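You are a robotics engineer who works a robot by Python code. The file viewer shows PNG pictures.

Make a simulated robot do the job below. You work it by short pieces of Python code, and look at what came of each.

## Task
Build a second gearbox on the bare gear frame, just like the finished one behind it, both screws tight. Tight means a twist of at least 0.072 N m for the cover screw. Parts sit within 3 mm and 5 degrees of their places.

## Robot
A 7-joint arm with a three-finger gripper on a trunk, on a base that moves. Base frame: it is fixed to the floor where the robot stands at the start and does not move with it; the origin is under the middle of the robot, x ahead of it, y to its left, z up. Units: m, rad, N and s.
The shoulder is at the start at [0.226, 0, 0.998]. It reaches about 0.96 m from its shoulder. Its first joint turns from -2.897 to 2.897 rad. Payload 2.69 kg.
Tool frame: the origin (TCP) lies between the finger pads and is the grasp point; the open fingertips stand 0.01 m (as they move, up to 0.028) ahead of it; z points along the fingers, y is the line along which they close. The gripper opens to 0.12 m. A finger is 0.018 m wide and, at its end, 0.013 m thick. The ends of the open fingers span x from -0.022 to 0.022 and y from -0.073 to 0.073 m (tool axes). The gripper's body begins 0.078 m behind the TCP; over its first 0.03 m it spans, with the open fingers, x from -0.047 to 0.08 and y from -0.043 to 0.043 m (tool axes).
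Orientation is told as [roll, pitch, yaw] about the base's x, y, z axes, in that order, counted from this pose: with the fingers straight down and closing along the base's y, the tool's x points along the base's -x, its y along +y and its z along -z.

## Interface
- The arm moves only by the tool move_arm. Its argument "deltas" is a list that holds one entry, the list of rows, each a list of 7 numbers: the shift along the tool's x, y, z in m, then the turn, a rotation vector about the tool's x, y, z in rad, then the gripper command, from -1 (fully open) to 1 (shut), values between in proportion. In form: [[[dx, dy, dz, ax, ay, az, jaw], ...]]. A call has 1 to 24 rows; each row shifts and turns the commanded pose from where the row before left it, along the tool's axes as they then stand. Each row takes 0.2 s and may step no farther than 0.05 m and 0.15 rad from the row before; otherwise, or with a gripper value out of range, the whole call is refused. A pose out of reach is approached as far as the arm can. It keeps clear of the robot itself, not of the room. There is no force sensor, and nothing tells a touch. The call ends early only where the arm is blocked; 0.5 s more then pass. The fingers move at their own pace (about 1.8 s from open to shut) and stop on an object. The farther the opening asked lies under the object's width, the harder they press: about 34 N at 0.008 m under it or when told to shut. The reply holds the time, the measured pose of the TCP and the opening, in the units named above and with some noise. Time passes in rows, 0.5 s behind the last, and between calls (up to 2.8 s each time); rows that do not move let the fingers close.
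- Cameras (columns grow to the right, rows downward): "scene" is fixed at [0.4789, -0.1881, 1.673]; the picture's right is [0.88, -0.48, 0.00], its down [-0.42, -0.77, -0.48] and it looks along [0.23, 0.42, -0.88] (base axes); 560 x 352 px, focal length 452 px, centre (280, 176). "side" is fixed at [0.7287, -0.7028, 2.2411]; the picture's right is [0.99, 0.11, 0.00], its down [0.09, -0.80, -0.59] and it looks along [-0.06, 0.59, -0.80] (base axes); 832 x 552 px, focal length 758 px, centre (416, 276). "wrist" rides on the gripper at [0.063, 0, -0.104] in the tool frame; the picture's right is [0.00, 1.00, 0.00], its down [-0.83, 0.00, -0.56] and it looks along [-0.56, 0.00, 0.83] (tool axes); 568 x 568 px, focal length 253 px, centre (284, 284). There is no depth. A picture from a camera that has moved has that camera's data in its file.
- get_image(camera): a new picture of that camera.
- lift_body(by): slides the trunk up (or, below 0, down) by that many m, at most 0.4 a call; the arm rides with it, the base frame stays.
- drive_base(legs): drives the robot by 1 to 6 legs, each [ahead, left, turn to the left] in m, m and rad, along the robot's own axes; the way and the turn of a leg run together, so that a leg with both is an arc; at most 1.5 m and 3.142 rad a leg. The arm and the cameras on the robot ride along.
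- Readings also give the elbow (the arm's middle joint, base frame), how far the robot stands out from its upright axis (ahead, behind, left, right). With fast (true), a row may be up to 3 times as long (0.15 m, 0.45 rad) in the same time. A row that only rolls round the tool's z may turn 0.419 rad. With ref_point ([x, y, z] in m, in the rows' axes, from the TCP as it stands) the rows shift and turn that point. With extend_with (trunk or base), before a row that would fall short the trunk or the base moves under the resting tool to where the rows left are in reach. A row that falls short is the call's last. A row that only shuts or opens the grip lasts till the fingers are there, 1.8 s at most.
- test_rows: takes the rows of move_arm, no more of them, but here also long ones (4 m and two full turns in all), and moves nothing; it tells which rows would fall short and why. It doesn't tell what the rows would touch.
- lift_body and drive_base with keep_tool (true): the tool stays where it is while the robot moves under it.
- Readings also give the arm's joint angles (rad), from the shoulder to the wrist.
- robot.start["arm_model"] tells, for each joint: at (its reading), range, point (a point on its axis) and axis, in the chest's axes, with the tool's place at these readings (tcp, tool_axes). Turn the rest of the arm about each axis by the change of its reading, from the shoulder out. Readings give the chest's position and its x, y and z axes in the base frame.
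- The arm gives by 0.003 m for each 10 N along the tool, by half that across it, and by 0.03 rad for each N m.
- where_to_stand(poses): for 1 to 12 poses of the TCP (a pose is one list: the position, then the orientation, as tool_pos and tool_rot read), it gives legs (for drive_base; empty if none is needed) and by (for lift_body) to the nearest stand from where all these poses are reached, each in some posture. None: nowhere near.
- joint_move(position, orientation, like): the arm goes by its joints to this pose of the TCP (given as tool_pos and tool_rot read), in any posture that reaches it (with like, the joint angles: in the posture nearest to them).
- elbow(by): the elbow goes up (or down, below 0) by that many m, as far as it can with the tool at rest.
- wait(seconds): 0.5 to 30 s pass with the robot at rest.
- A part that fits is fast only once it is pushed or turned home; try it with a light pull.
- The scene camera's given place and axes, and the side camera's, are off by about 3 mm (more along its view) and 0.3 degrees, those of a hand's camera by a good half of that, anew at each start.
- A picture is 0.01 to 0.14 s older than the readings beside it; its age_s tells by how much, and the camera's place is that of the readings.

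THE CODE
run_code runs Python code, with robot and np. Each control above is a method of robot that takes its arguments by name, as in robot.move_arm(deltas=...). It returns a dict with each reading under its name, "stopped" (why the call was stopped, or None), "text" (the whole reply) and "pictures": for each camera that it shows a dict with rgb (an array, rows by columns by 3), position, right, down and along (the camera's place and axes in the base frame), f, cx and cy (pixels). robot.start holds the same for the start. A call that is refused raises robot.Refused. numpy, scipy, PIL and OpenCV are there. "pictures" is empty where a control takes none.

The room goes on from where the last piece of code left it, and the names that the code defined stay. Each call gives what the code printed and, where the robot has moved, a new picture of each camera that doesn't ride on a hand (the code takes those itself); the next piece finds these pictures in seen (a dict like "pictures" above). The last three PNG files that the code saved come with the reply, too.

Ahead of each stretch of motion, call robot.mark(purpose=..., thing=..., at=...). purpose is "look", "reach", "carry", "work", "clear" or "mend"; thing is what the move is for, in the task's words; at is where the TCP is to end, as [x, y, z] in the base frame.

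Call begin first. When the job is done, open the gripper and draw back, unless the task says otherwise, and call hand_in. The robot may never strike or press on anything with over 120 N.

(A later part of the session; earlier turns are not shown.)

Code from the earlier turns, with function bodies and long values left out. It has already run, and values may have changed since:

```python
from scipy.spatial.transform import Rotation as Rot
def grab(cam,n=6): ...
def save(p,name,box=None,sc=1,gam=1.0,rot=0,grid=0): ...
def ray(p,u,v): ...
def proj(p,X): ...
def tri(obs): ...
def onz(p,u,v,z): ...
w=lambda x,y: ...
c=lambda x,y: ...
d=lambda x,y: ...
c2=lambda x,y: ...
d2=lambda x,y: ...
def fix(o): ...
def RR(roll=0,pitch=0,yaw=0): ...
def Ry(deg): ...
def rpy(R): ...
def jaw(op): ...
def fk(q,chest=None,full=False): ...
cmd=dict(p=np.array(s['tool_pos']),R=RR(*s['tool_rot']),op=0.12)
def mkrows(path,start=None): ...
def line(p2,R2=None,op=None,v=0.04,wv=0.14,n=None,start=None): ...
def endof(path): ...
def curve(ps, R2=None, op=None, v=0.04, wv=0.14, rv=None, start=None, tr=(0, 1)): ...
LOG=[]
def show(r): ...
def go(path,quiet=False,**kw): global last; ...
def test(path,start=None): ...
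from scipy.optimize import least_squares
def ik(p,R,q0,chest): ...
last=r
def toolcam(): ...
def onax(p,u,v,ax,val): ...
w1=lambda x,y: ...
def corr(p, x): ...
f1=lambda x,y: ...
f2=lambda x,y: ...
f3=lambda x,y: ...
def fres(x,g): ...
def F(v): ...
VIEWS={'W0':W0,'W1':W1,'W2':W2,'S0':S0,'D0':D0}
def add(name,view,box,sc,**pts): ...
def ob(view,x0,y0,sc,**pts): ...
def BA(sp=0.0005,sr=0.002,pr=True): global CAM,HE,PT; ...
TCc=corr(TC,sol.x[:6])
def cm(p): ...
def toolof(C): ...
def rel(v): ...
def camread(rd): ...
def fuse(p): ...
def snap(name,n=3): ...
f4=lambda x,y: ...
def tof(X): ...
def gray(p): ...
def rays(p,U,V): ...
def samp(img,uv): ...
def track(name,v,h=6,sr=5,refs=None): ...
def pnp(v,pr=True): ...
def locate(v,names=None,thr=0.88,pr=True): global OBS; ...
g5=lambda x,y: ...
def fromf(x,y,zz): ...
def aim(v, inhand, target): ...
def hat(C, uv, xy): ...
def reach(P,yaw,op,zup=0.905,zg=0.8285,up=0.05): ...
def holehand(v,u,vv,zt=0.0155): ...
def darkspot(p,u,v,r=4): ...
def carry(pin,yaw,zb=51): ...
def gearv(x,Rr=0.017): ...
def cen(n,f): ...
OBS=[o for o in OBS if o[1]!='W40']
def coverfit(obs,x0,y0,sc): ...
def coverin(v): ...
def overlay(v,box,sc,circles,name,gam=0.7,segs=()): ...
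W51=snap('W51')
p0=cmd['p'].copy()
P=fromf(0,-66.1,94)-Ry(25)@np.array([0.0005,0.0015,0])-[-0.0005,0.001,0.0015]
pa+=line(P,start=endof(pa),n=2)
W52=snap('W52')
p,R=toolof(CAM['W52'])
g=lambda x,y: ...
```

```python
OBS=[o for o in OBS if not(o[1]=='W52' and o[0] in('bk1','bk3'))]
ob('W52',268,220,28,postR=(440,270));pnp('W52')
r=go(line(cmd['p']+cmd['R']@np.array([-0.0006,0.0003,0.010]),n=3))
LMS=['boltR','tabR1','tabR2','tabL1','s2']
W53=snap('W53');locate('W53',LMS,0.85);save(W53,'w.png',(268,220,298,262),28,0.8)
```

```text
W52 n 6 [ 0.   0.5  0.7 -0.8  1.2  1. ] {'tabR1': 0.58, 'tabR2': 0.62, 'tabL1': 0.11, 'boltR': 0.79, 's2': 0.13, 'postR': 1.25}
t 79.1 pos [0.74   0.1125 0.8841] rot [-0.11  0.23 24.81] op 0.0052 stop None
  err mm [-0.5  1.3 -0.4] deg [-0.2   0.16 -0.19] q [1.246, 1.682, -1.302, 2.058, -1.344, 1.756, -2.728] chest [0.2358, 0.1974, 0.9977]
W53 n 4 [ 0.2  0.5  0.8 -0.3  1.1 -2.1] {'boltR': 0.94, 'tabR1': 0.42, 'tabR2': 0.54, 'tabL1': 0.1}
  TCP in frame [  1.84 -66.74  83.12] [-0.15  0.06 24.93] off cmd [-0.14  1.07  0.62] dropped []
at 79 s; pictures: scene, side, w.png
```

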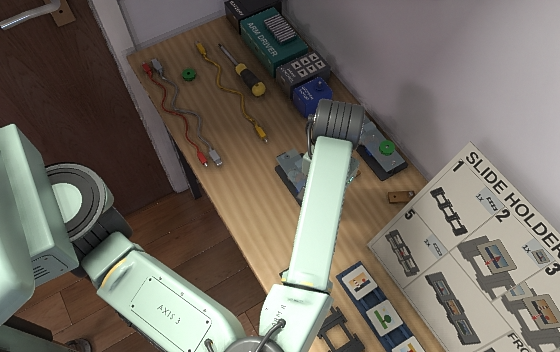

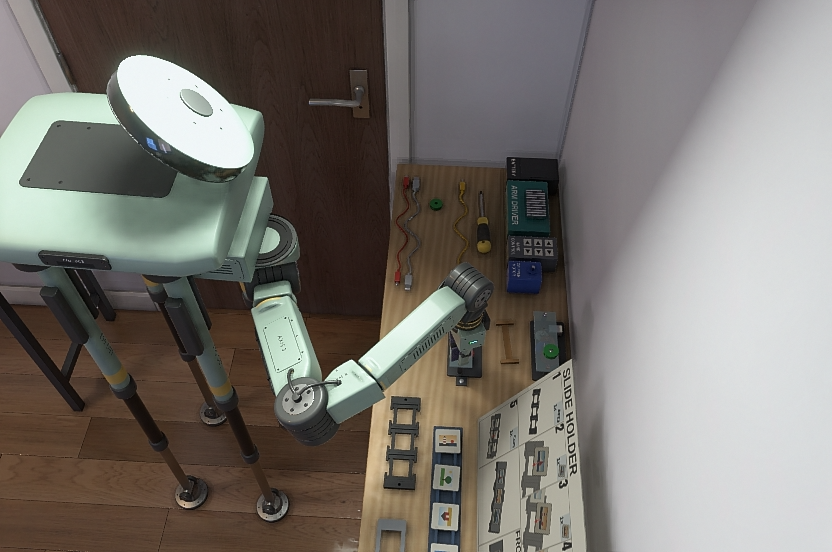

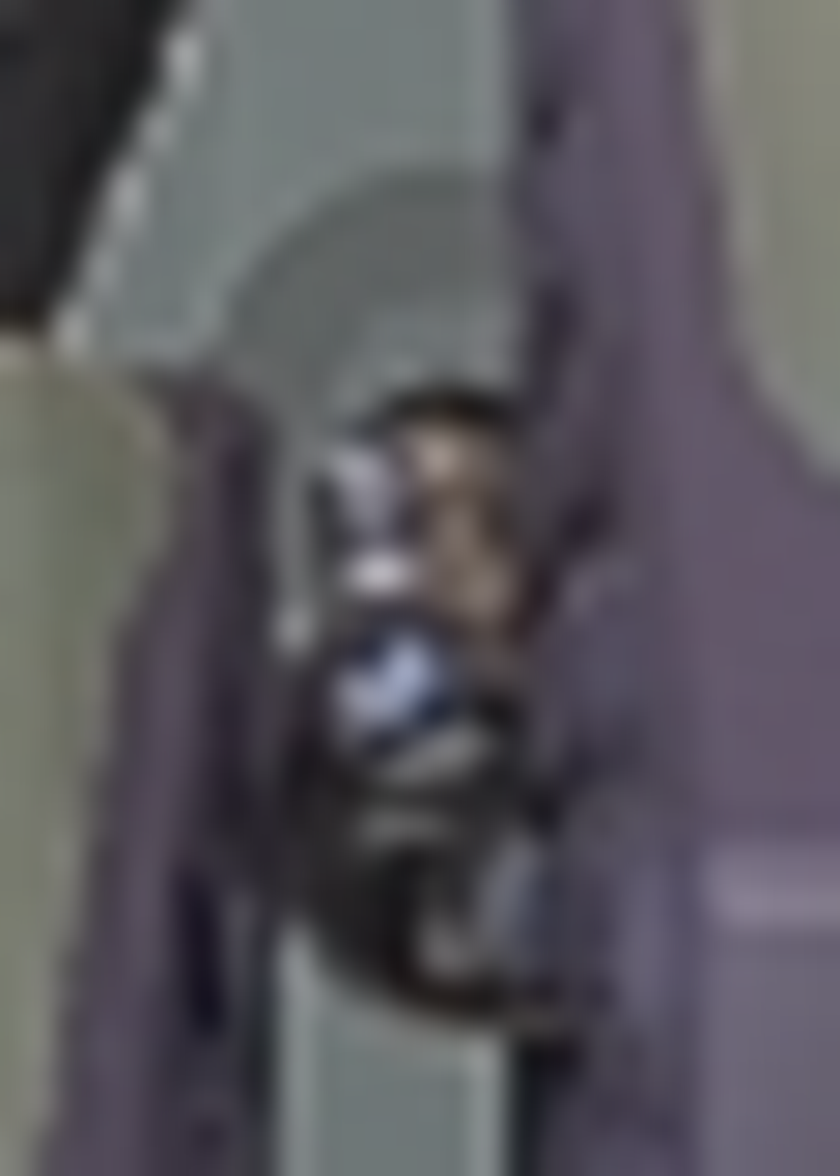

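```python
p1=cmd['p']+cmd['R']@np.array([-0.0004,0.0005,0.0005])
pa=line(p1,n=1);pa+=line(p1+[0,0,-0.003],start=endof(pa),n=2)
r=go(pa)
W54=snap('W54');locate('W54',LMS,0.85);save(W54,'w.png',(268,220,298,262),28,0.8)
```

```text
t 79.9 pos [0.7413 0.1121 0.8819] rot [-0.11  0.11 24.81] op 0.0052 stop None
  err mm [0.7 0.2 0.9] deg [-0.15  0.06 -0.19] q [1.244, 1.679, -1.309, 2.059, -1.351, 1.752, -2.726] chest [0.2357, 0.1974, 0.9978]
W54 n 3 [ 1.   0.3  1.  -0.1  1.7 -3. ] {'tabR1': 0.4, 'tabR2': 0.45, 'tabL1': 0.13}
  TCP in frame [  2.74 -65.76  80.01] [-0.14  0.   24.99] off cmd [0.57 1.46 1.01] dropped ['boltR']
at 80 s; pictures: scene, side, w.png
```

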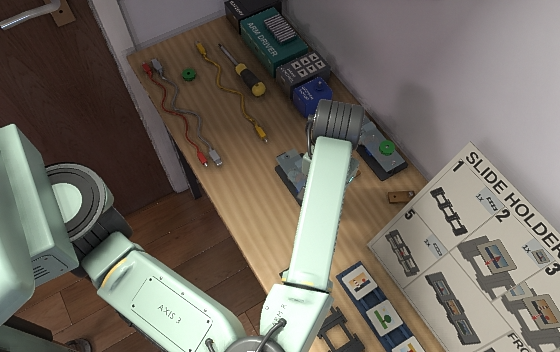

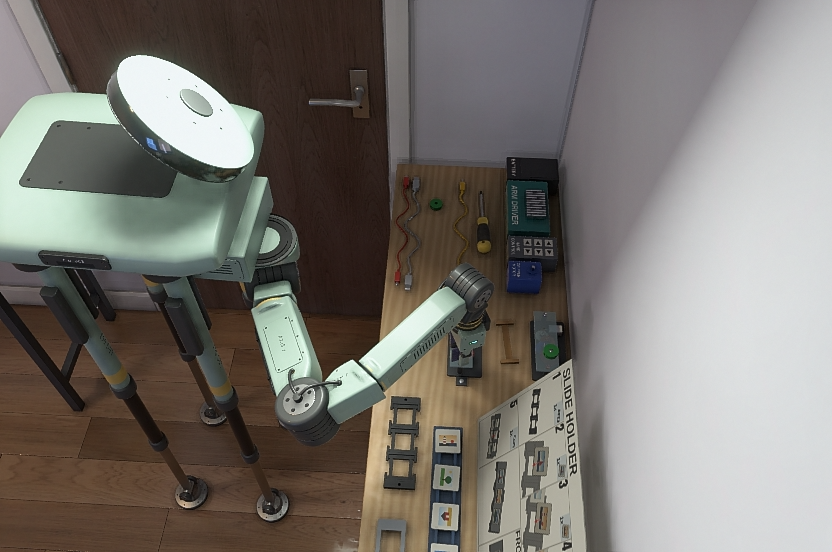

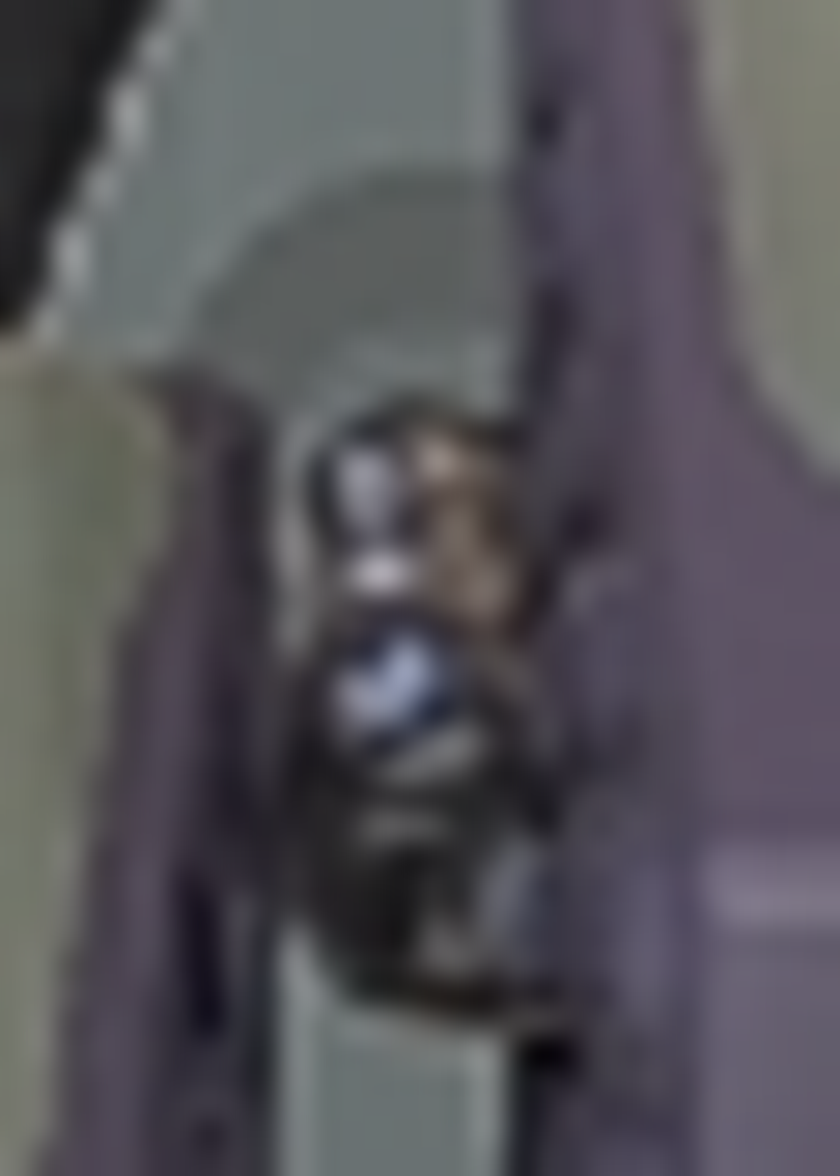

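```python
r=go(line(cmd['p']+cmd['R']@np.array([0.0001,-0.0002,0.003]),n=2))
W55=snap('W55');locate('W55',LMS,0.85);save(W55,'w.png',(268,220,298,262),28,0.8)
```

```text
t 80.7 pos [0.741  0.1131 0.8816] rot [-0.23  0.   24.98] op 0.0052 stop None
  err mm [0.4 1.5 3.6] deg [-0.21 -0.1  -0.02] q [1.246, 1.679, -1.309, 2.063, -1.353, 1.751, -2.724] chest [0.2355, 0.1974, 0.9979]
W55 n 4 [ 0.6  0.2  1.  -0.3  1.  -0.6] {'boltR': 0.64, 'tabR1': 0.64, 'tabR2': 0.55, 'tabL1': 0.03}
  TCP in frame [  1.78 -65.64  80.02] [-0.23 -0.1  24.93] off cmd [-0.4   1.76  4.02] dropped []
at 81 s; pictures: scene, side, w.png
```

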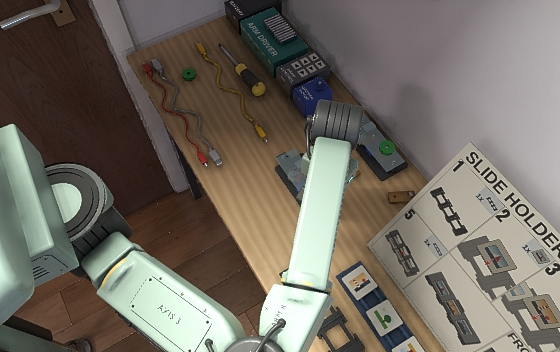

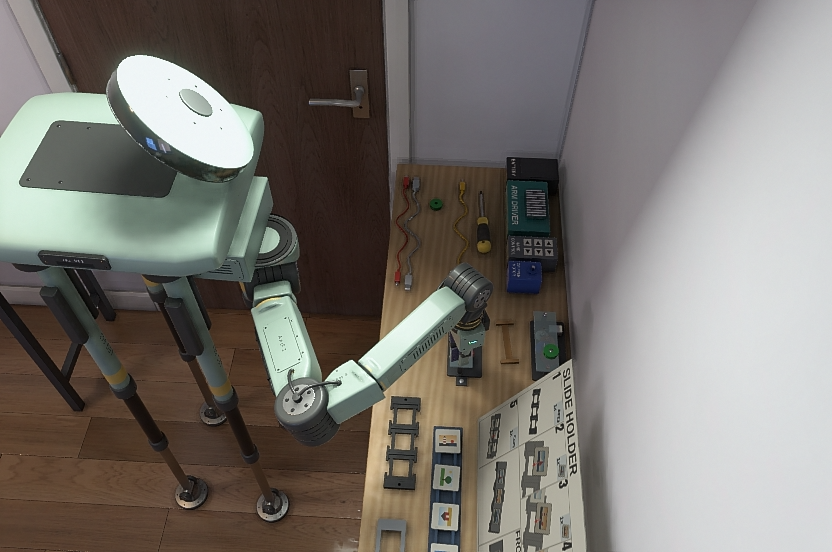

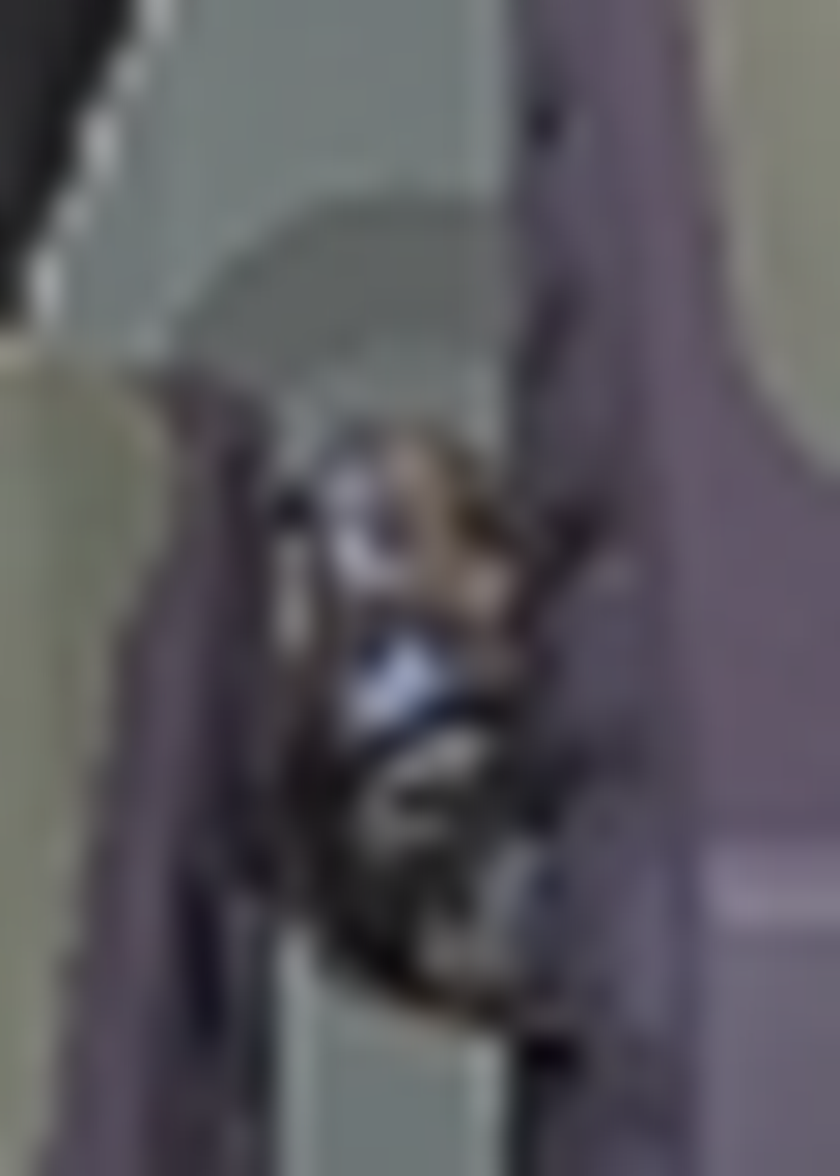

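```python
def postfit(pts,zt,x0=268,y0=220,sc=28,rad=None):
    P=np.array([onax(TCc,x0+x/sc,y0+y/sc,2,zt)[:2] for x,y in pts])*1e3
    so=least_squares(lambda c:np.linalg.norm(P-c[:2],axis=1)-(rad or c[2]),[0,0,6]);return so.x,np.round(so.fun,2)
g=lambda x,y:(255+x/9,95+y/9)
print('post dia',np.linalg.norm(onz(CAM['W14'],*g(313,660),0.8417)-onz(CAM['W14'],*g(498,665),0.8417)))
print('W52',postfit([(200,270),(215,170),(270,90),(350,45),(440,30),(215,350)],0.0538,rad=6))
print('W53',postfit([(225,320),(280,230),(350,183),(440,165)],0.0435,rad=6))
print('W54',postfit([(195,330),(250,235),(330,183),(430,167),(500,175)],0.0404,rad=6))
print('W55',postfit([(170,335),(230,255),(310,207),(400,192),(490,205)],0.0404,rad=6))
for v in ['W52','W53','W54','W55']:
    p,R=toolof(CAM[v]);print(v,R.T@(PT['postR']-p)*1e3)
```

```text
post dia 0.01241427324174811
W52 (array([-0.0956,  1.2314,  6.    ]), array([-0.07,  0.09,  0.14, -0.01, -0.16, -0.09]))
W53 (array([0.5878, 1.6271, 6.    ]), array([-0.09,  0.08,  0.08, -0.1 ]))
W54 (array([1.599 , 1.0132, 6.    ]), array([-0.15,  0.1 ,  0.13, -0.03, -0.11]))
W55 (array([1.0137, 0.3319, 6.    ]), array([-0.08,  0.04,  0.08,  0.01, -0.07]))
W52 [ 0.9405  0.8495 53.617 ]
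W53 [ 1.3649  1.2699 43.6311]
W54 [ 2.6109  0.701  40.5205]
W55 [ 1.8373  0.2806 40.5321]
at 81 s; pictures: none, as the robot has not moved
```

```python
robot.mark(purpose='work',thing='first cover screw',at=list(fromf(0,-66,75)))
r=go(line(cmd['p']+cmd['R']@np.array([0.0004,-0.0016,-0.0016]),n=2))
W56=snap('W56');locate('W56',LMS,0.85);save(W56,'w.png',(268,220,298,262),28,0.8)
p,R=toolof(CAM['W56']);print(R.T@(PT['postR']-p)*1e3)
```

```text
t 81.4 pos [0.7408 0.1124 0.8814] rot [-0.06  0.11 25.1 ] op 0.0052 stop None
  err mm [-0.1  2.4  1.8] deg [-0.1   0.08  0.1 ] q [1.246, 1.677, -1.309, 2.059, -1.349, 1.751, -2.73] chest [0.2356, 0.1975, 0.9978]
W56 n 4 [ 0.5  0.3  0.9 -0.3  1.  -0.6] {'boltR': 0.91, 'tabR1': 0.59, 'tabR2': 0.61, 'tabL1': 0.03}
  TCP in frame [  2.03 -66.42  79.99] [ 0.   -0.03 25.04] off cmd [-0.42  2.61  2.39] dropped []
[ 1.7289  0.9361 40.5064]
at 81 s; pictures: scene, side, w.png
```

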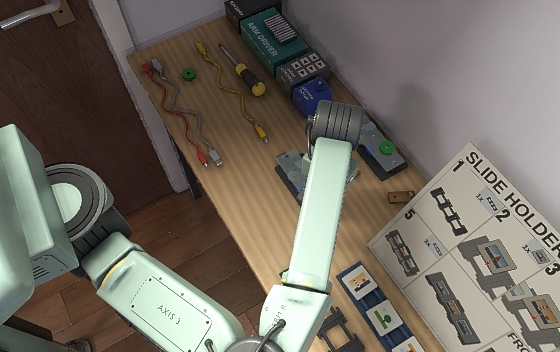

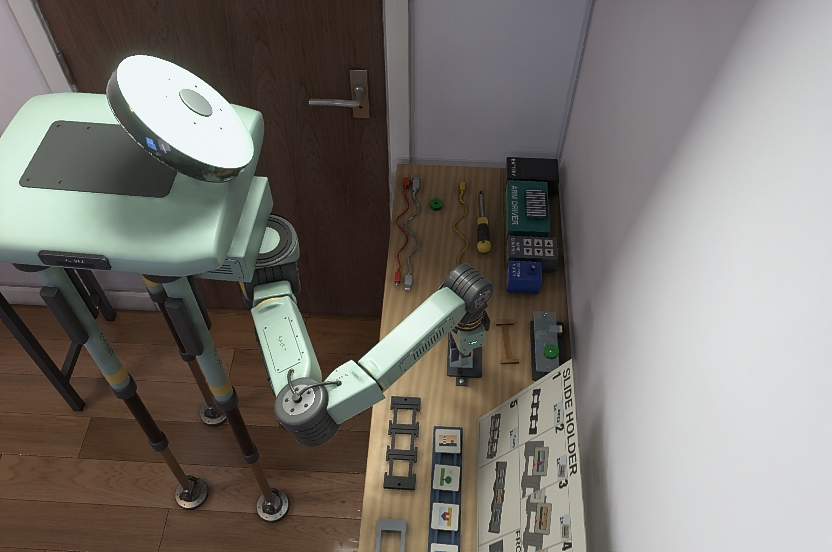

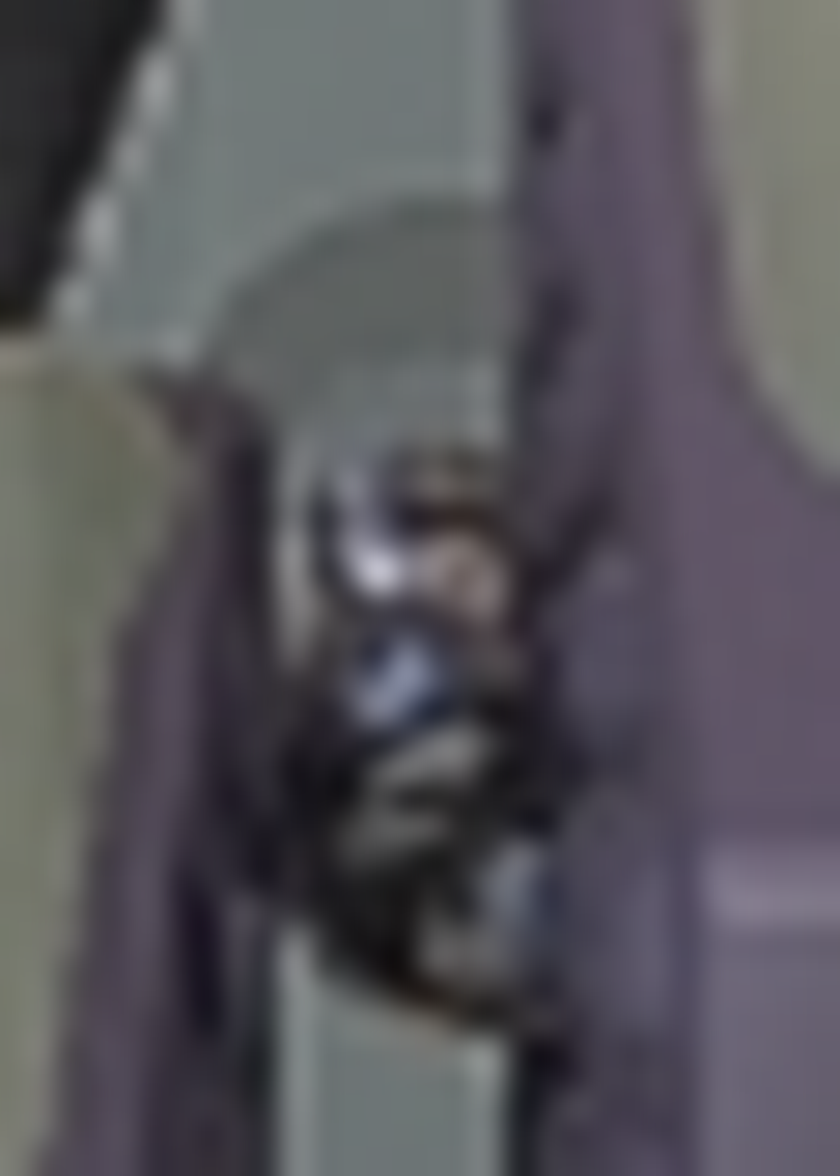

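```python
def twist(ang,ref,step=0.4,op=None,pre=(),post=(),quiet=False):
    # pre/post: lists of (dz along the tool, opening)
    global last
    n=int(np.ceil(abs(ang)/step-1e-9));op=cmd['op'] if op is None else op
    rows=[[0,0,float(dz),0,0,0,jaw(o)] for dz,o in pre]+[[0,0,0,0,0,float(ang/n),jaw(op)] for i in range(n)]+[[0,0,float(dz),0,0,0,jaw(o)] for dz,o in post]
    ref=np.array(ref,float)
    r=robot.move_arm(deltas=[rows],ref_point=[float(x) for x in ref]);last=r
    c0=cmd['p']+cmd['R']@ref+cmd['R'][:,2]*sum(a[0] for a in list(pre)+list(post))
    R2=cmd['R']@Rot.from_euler('z',ang).as_matrix()
    cmd.update(p=c0-R2@ref,R=R2,op=post[-1][1] if post else op);LOG.append((dict(cmd),{k:v for k,v in r.items() if k!='pictures'}))
    if r['stopped']: print(r['text'])
    if not quiet: show(r)
    return r
hs=np.array([0.00045,0.0018,0])
print((cmd['p']+cmd['R']@hs-(PT['postR']+[0.00025,-0.00115,0]))*1e3)
r=twist(2.8,hs,0.28)
LMA=['boltR','boltL','tabR1','tabR2','tabL1','tabL2','postL','yt','s2','bk1','bk2','bk3','mp','g1','g2']
W57=snap('W57');locate('W57',LMA,0.85);save(W57,'w.png',(258,210,308,272),18,0.8);save(W57,'w2.png',None,2,0.8)
```

```text
[ 0.9429 -0.152  38.1169]
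t 83.8 pos [0.739  0.1131 0.8818] rot [  -0.11    0.34 -135.16] op 0.0046 stop None
  err mm [0.8 0.7 2.2] deg [ 0.32 -0.16  0.27] q [1.302, 1.916, -1.445, 2.07, -1.208, 1.51, 0.0] chest [0.2357, 0.1977, 0.9993]
W57 n 3 [-1.1  0.6  0.8 -0.1  4.4 -0.5] {'tabR2': 0.65, 'tabL1': 0.1, 'bk1': 0.14}
  TCP in frame [ -0.87 -66.03  80.31] [   0.11    0.15 -135.13] off cmd [-0.58  0.47  2.71] dropped ['bk3']
at 84 s; pictures: scene, side, w.png, w2.png
```

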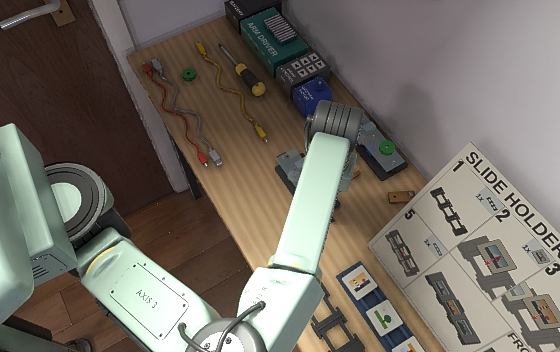

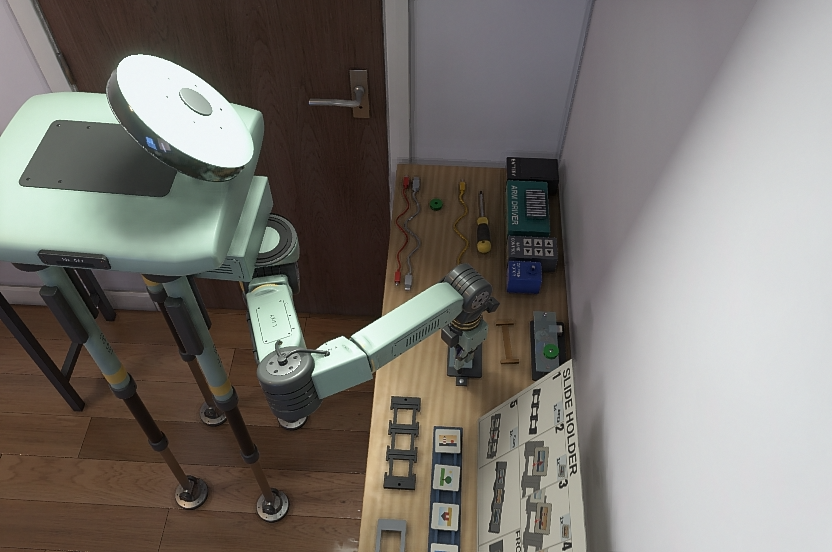

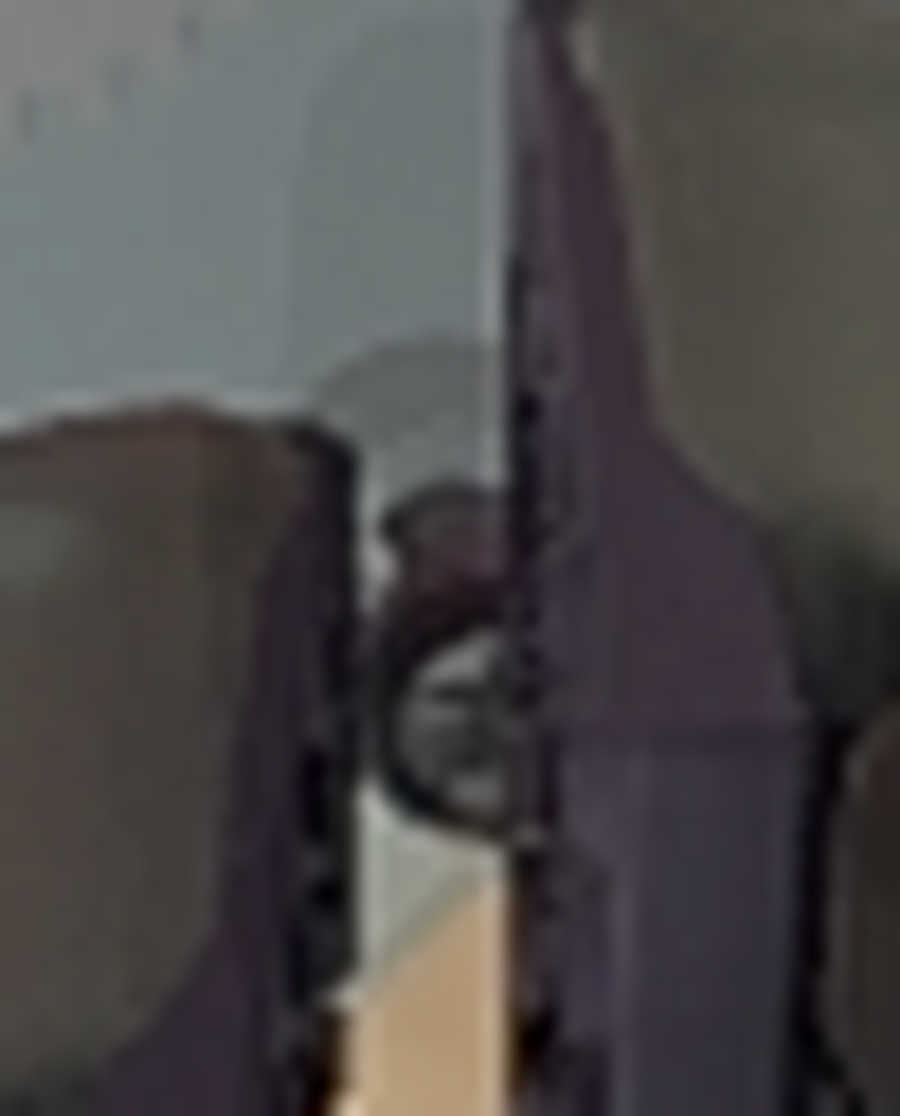

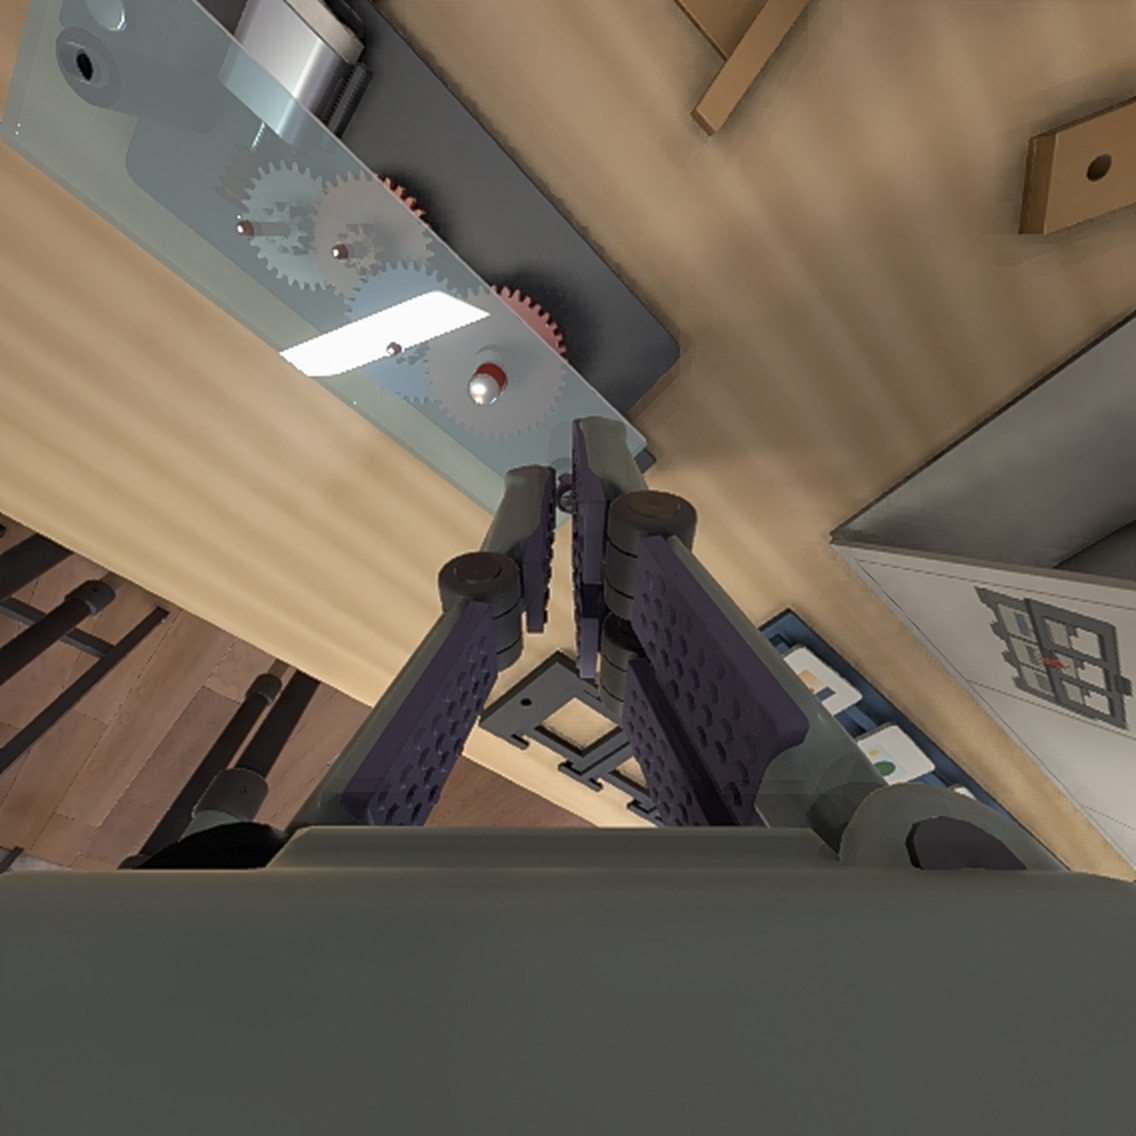

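```python
save(W57,'w.png',(20,10,270,215),5,0.8)
print('W57',postfit([(310,400),(370,352),(430,338),(490,348)],0.0404,258,210,18,rad=6))
for n in ['shaft','pin1','pin2','pin3','postL','bk1','bk3']: print(n,tof(PT[n]),(proj(CAM['W57'],PT[n])-[20,10])*5)
save(W56,'w2.png',(290,170,568,340),4,0.8)
```

```text
W57 (array([-0.2256,  0.2638,  6.    ]), array([-0.08,  0.08,  0.07, -0.1 ]))
shaft [  7.41 -31.93  53.55] [1111.9025  920.2108]
pin1 [-3.9  30.15 45.1 ] [495.7957 508.6342]
pin2 [ 6.47 12.11 45.07] [735.4731 569.3079]
pin3 [-3.22 -8.9  44.76] [878.1135 818.8988]
postL [ 0.09 66.18 39.77] [117.4377 102.4944]
bk1 [ 147.68 -105.13    8.94] [2540.935   286.2529]
bk3 [ 137.21 -125.28    9.27] [2511.4205  530.2486]
at 84 s; pictures: w.png, w2.png
```

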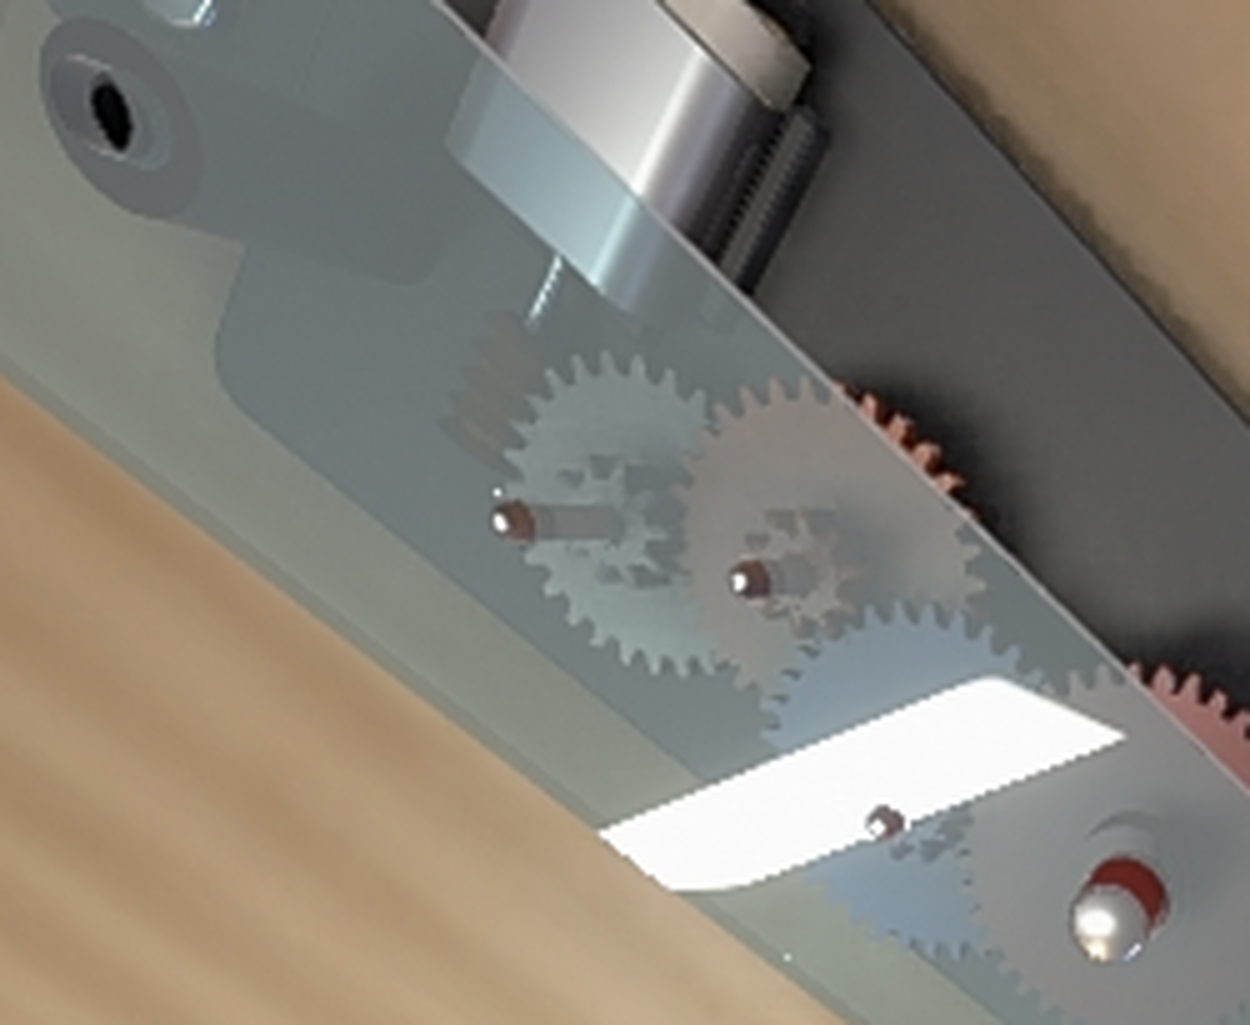

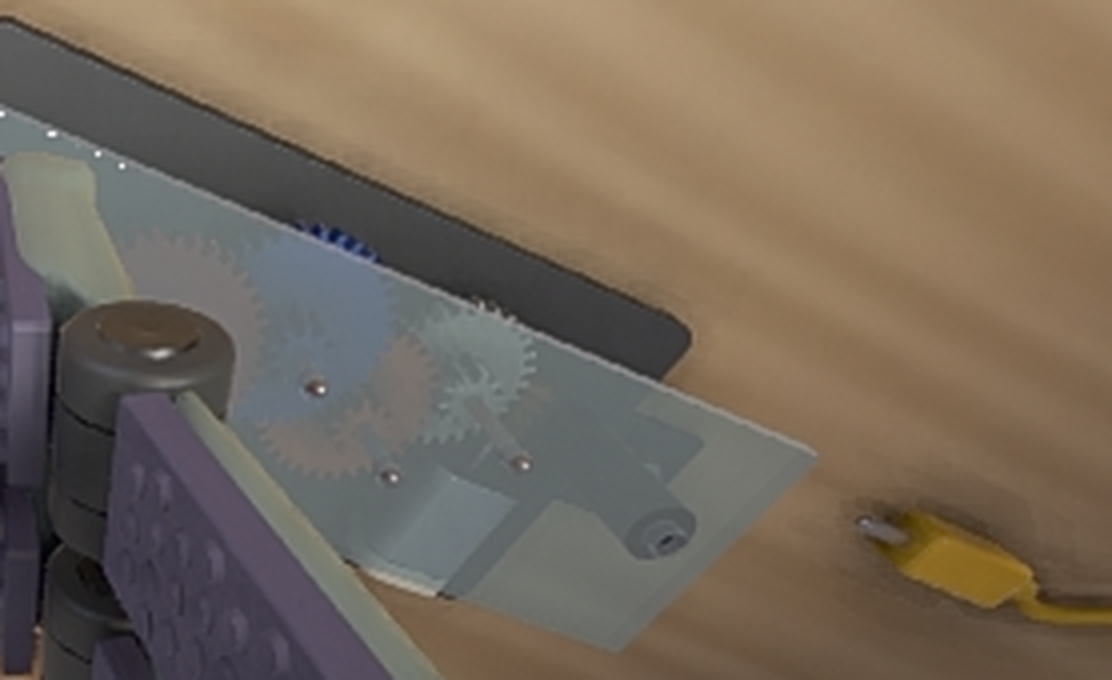

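```python
OBS=[o for o in OBS if o[1]!='W57']
ob('W57',20,10,5,postL=(121,117),pin1=(500,521),pin2=(738,581),pin3=(880,823),shaft=(1108,925))
ob('W57',0,0,2,bk1=(1030,141),bk3=(1042,232))
ob('W56',290,170,4,postL=(660,533),pin1=(523,465),pin2=(391,477),pin3=(316,388))
ob('W52',0,0,2,postL=(890,586),pin1=(824,553),pin2=(761,559),pin3=(727,517))
for v in ['W52','W56','W57']:
    pnp(v);p,R=toolof(CAM[v]);print(v,tof(p),np.degrees(rpy(R)),R.T@(PT['postR']-p)*1e3,(p-VIEWS[v]['cmd']['p'])*1e3)
```

```text
W52 n 10 [0.4 1.1 0.1 0.9 0.5 0.8] {'tabR1': 0.58, 'tabR2': 0.48, 'tabL1': 0.56, 'boltR': 0.96, 's2': 0.49, 'postR': 1.58, 'postL': 0.08, 'pin1': 0.62, 'pin2': 1.74, 'pin3': 0.7}
W52 [  1.19 -66.36  93.84] [-0.0736  0.1023 24.9447] [ 0.8534  0.6245 54.3575] [-0.3899  1.9461  1.3397]
W56 n 8 [ 2.2  1.  -0.4  0.8 -6.4 -2.1] {'boltR': 1.02, 'tabR1': 0.76, 'tabR2': 0.61, 'tabL1': 0.29, 'postL': 0.32, 'pin1': 0.32, 'pin2': 0.71, 'pin3': 0.32}
W56 [  1.46 -65.75  81.29] [-0.3972  0.0278 24.8794] [ 1.4137  0.3889 41.8012] [-1.0188  3.2565  3.6853]
W57 n 7 [-0.8  0.2 -0.2 -2.2  2.5  1.8] {'postL': 0.48, 'pin1': 0.46, 'pin2': 0.63, 'pin3': 0.43, 'shaft': 0.65, 'bk1': 12.08, 'bk3': 0.17}
W57 [ -0.33 -65.7   80.99] [   0.0914    0.033  -135.3   ] [-0.0463  0.5875 41.5041] [-0.0529  0.8158  3.3863]
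at 84 s; pictures: none, as the robot has not moved
```

```python
hs=np.array([0.0003,0.0013,0])
r=twist(2.8,hs,0.35)
W58=snap('W58');locate('W58',LMA+['pin1','pin2','pin3'],0.85);save(W58,'w.png',(258,210,308,272),18,0.8);save(W58,'w2.png',None,2,0.8)
```

```text
t 85.8 pos [0.7405 0.1129 0.8806] rot [ 0.11  0.11 64.17] op 0.0046 stop None
  err mm [-0.1  1.5  1. ] deg [-0.05  0.15  0.03] q [1.3, 1.979, -1.482, 2.059, -1.168, 1.461, 2.779] chest [0.2355, 0.1984, 0.9967]
W58 n 3 [ 0.3  0.5  1.2 -0.6 -0.   2.3] {'tabR1': 0.2, 'tabR2': 0.98, 'mp': 0.15}
  TCP in frame [  1.98 -65.96  78.33] [ 0.18  0.04 63.94] off cmd [-0.16  1.68  0.73] dropped ['boltR']
at 86 s; pictures: scene, side, w.png, w2.png
```

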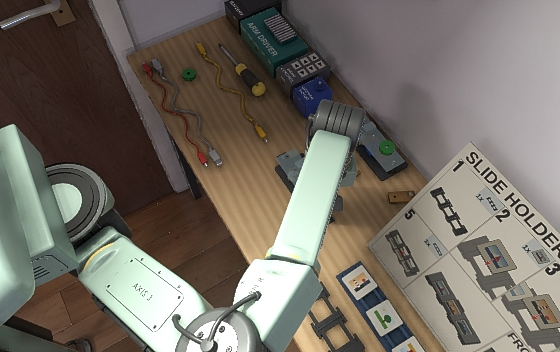

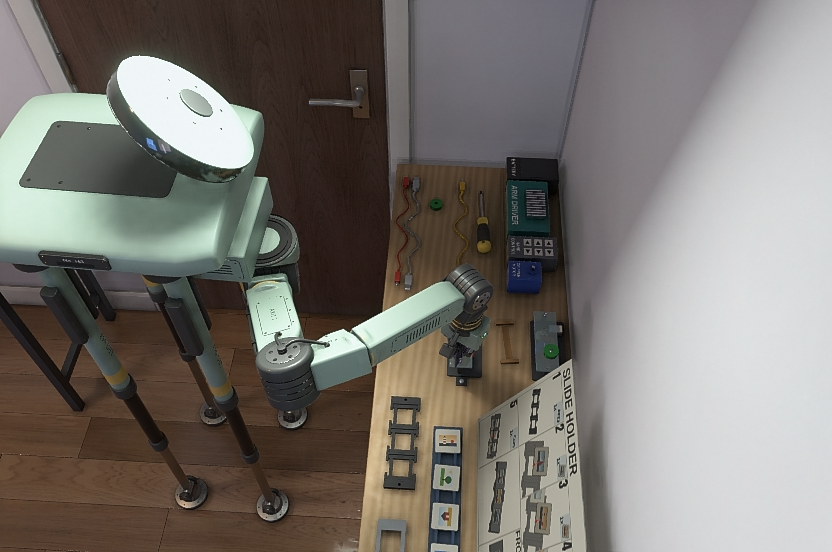

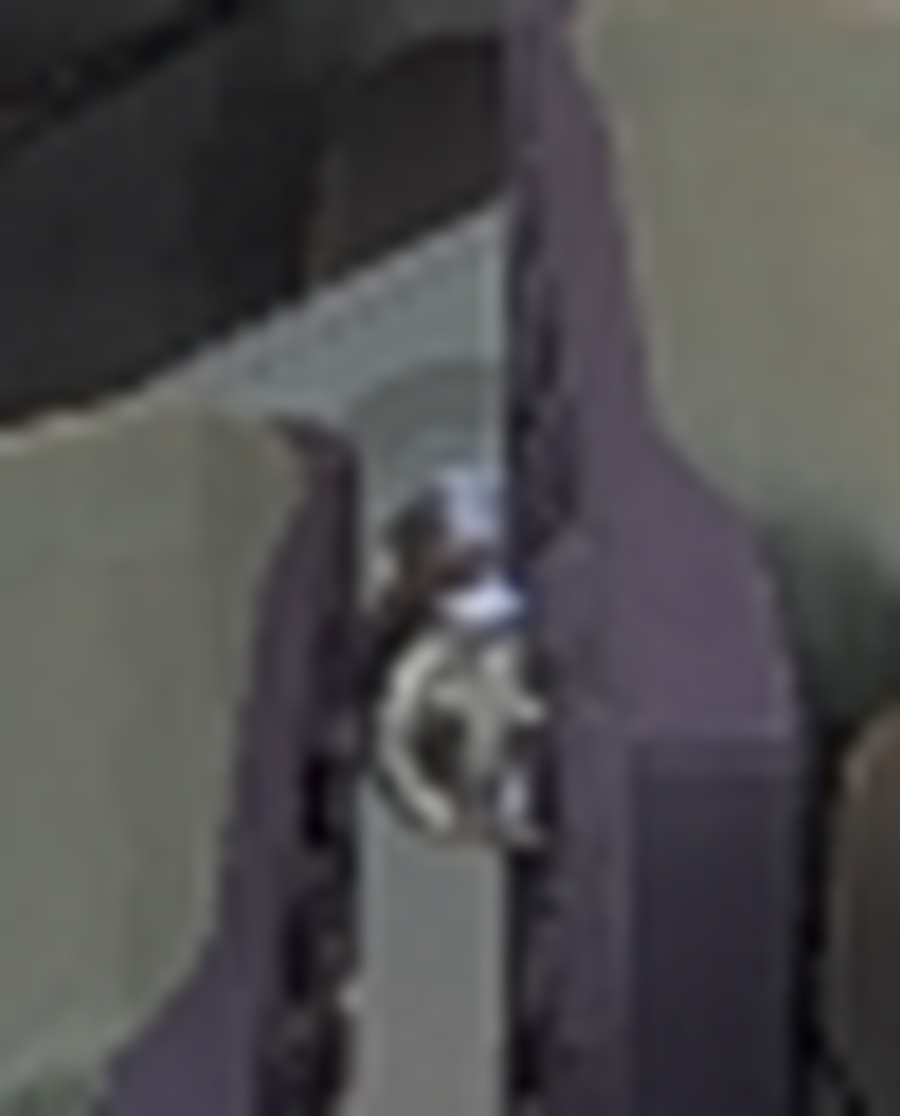

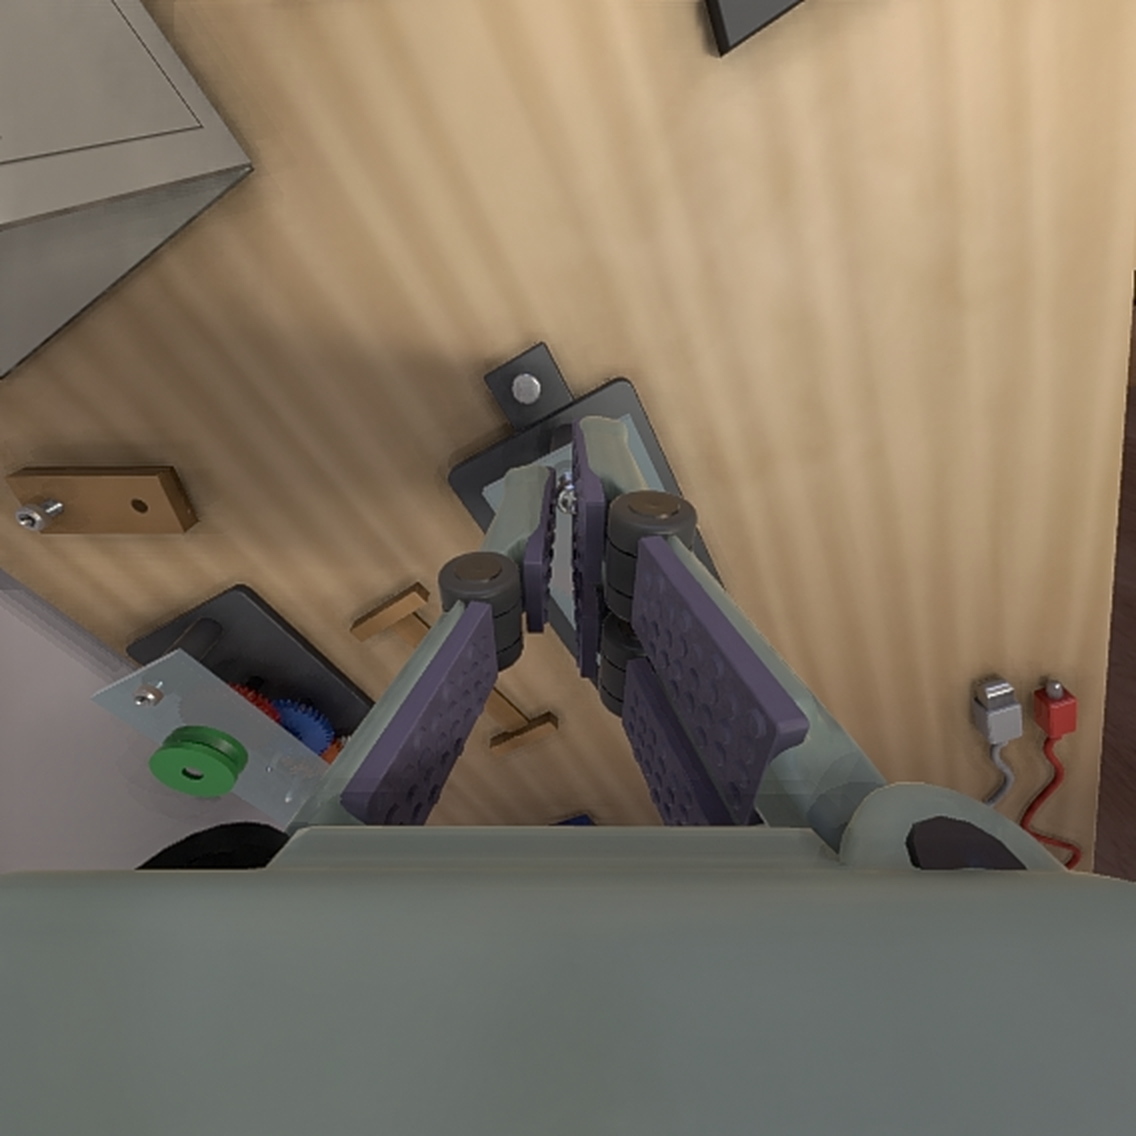

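```python
r=go(line(cmd['p']+[0,0,-0.002],n=1))
W59=snap('W59');locate('W59',['tabR1','tabR2','mp','s2','bk1','bk2','bk3'],0.85);save(W59,'w.png',(258,210,308,272),18,0.8)
```

```text
t 86.4 pos [0.7393 0.1127 0.8773] rot [ 0.06  0.23 64.4 ] op 0.0046 stop None
  err mm [-1.3  1.3 -0.3] deg [-0.18  0.15  0.26] q [1.3, 1.958, -1.478, 2.065, -1.185, 1.468, 2.78] chest [0.2364, 0.1975, 0.9978]
W59 n 3 [-0.1  1.2  0.8 -1.1 -0.4  1.9] {'tabR1': 0.21, 'tabR2': 0.97, 'mp': 0.14}
  TCP in frame [  1.87 -65.94  76.39] [ 0.11 -0.04 64.24] off cmd [-0.28  1.69  0.79] dropped []
at 86 s; pictures: scene, side, w.png
```

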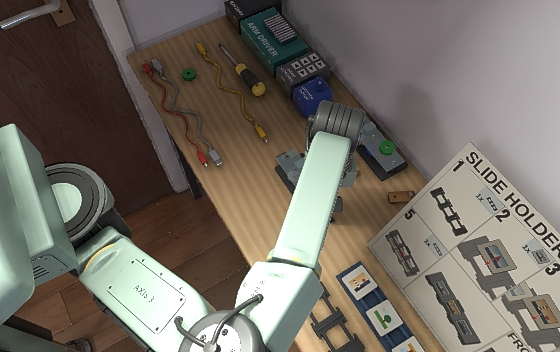

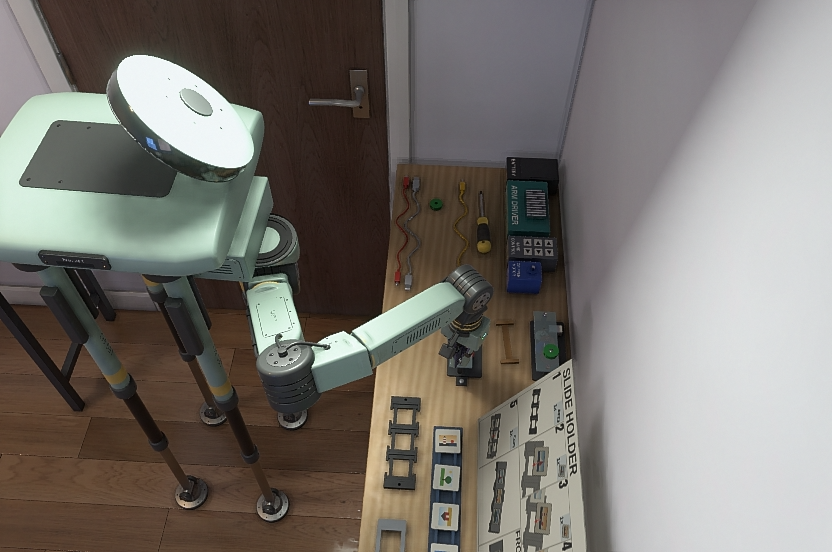

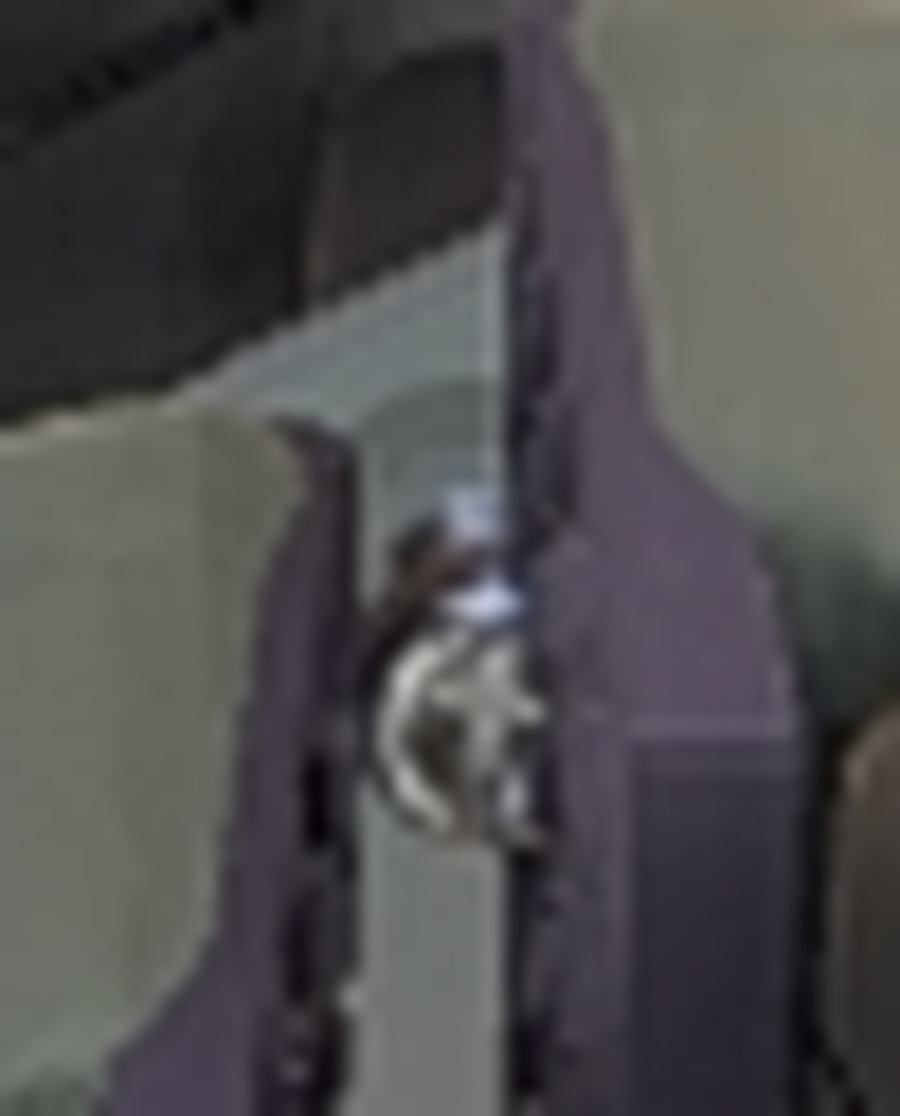

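```python
r=go(line(cmd['p']+[0,0,-0.003],n=2))
W60=snap('W60');locate('W60',['tabR1','tabR2','mp','s2','bk1','bk2','bk3'],0.85);save(W60,'w.png',(258,210,308,272),18,0.8)
```

```text
t 87.2 pos [0.7402 0.113  0.8754] rot [-0.06  0.23 64.46] op 0.0046 stop None
  err mm [-0.4  1.6  0.8] deg [-0.23  0.05  0.31] q [1.297, 1.957, -1.484, 2.065, -1.19, 1.464, 2.78] chest [0.2363, 0.1977, 0.9977]
W60 n 2 [-0.   0.6  1.  -0.4 -0.   0.9] {'tabR1': 0.07, 'mp': 0.06}
  TCP in frame [  2.6  -66.02  74.4 ] [ 0.03  0.02 64.37] off cmd [0.45 1.65 1.8 ] dropped ['tabR2']
at 87 s; pictures: scene, side, w.png
```

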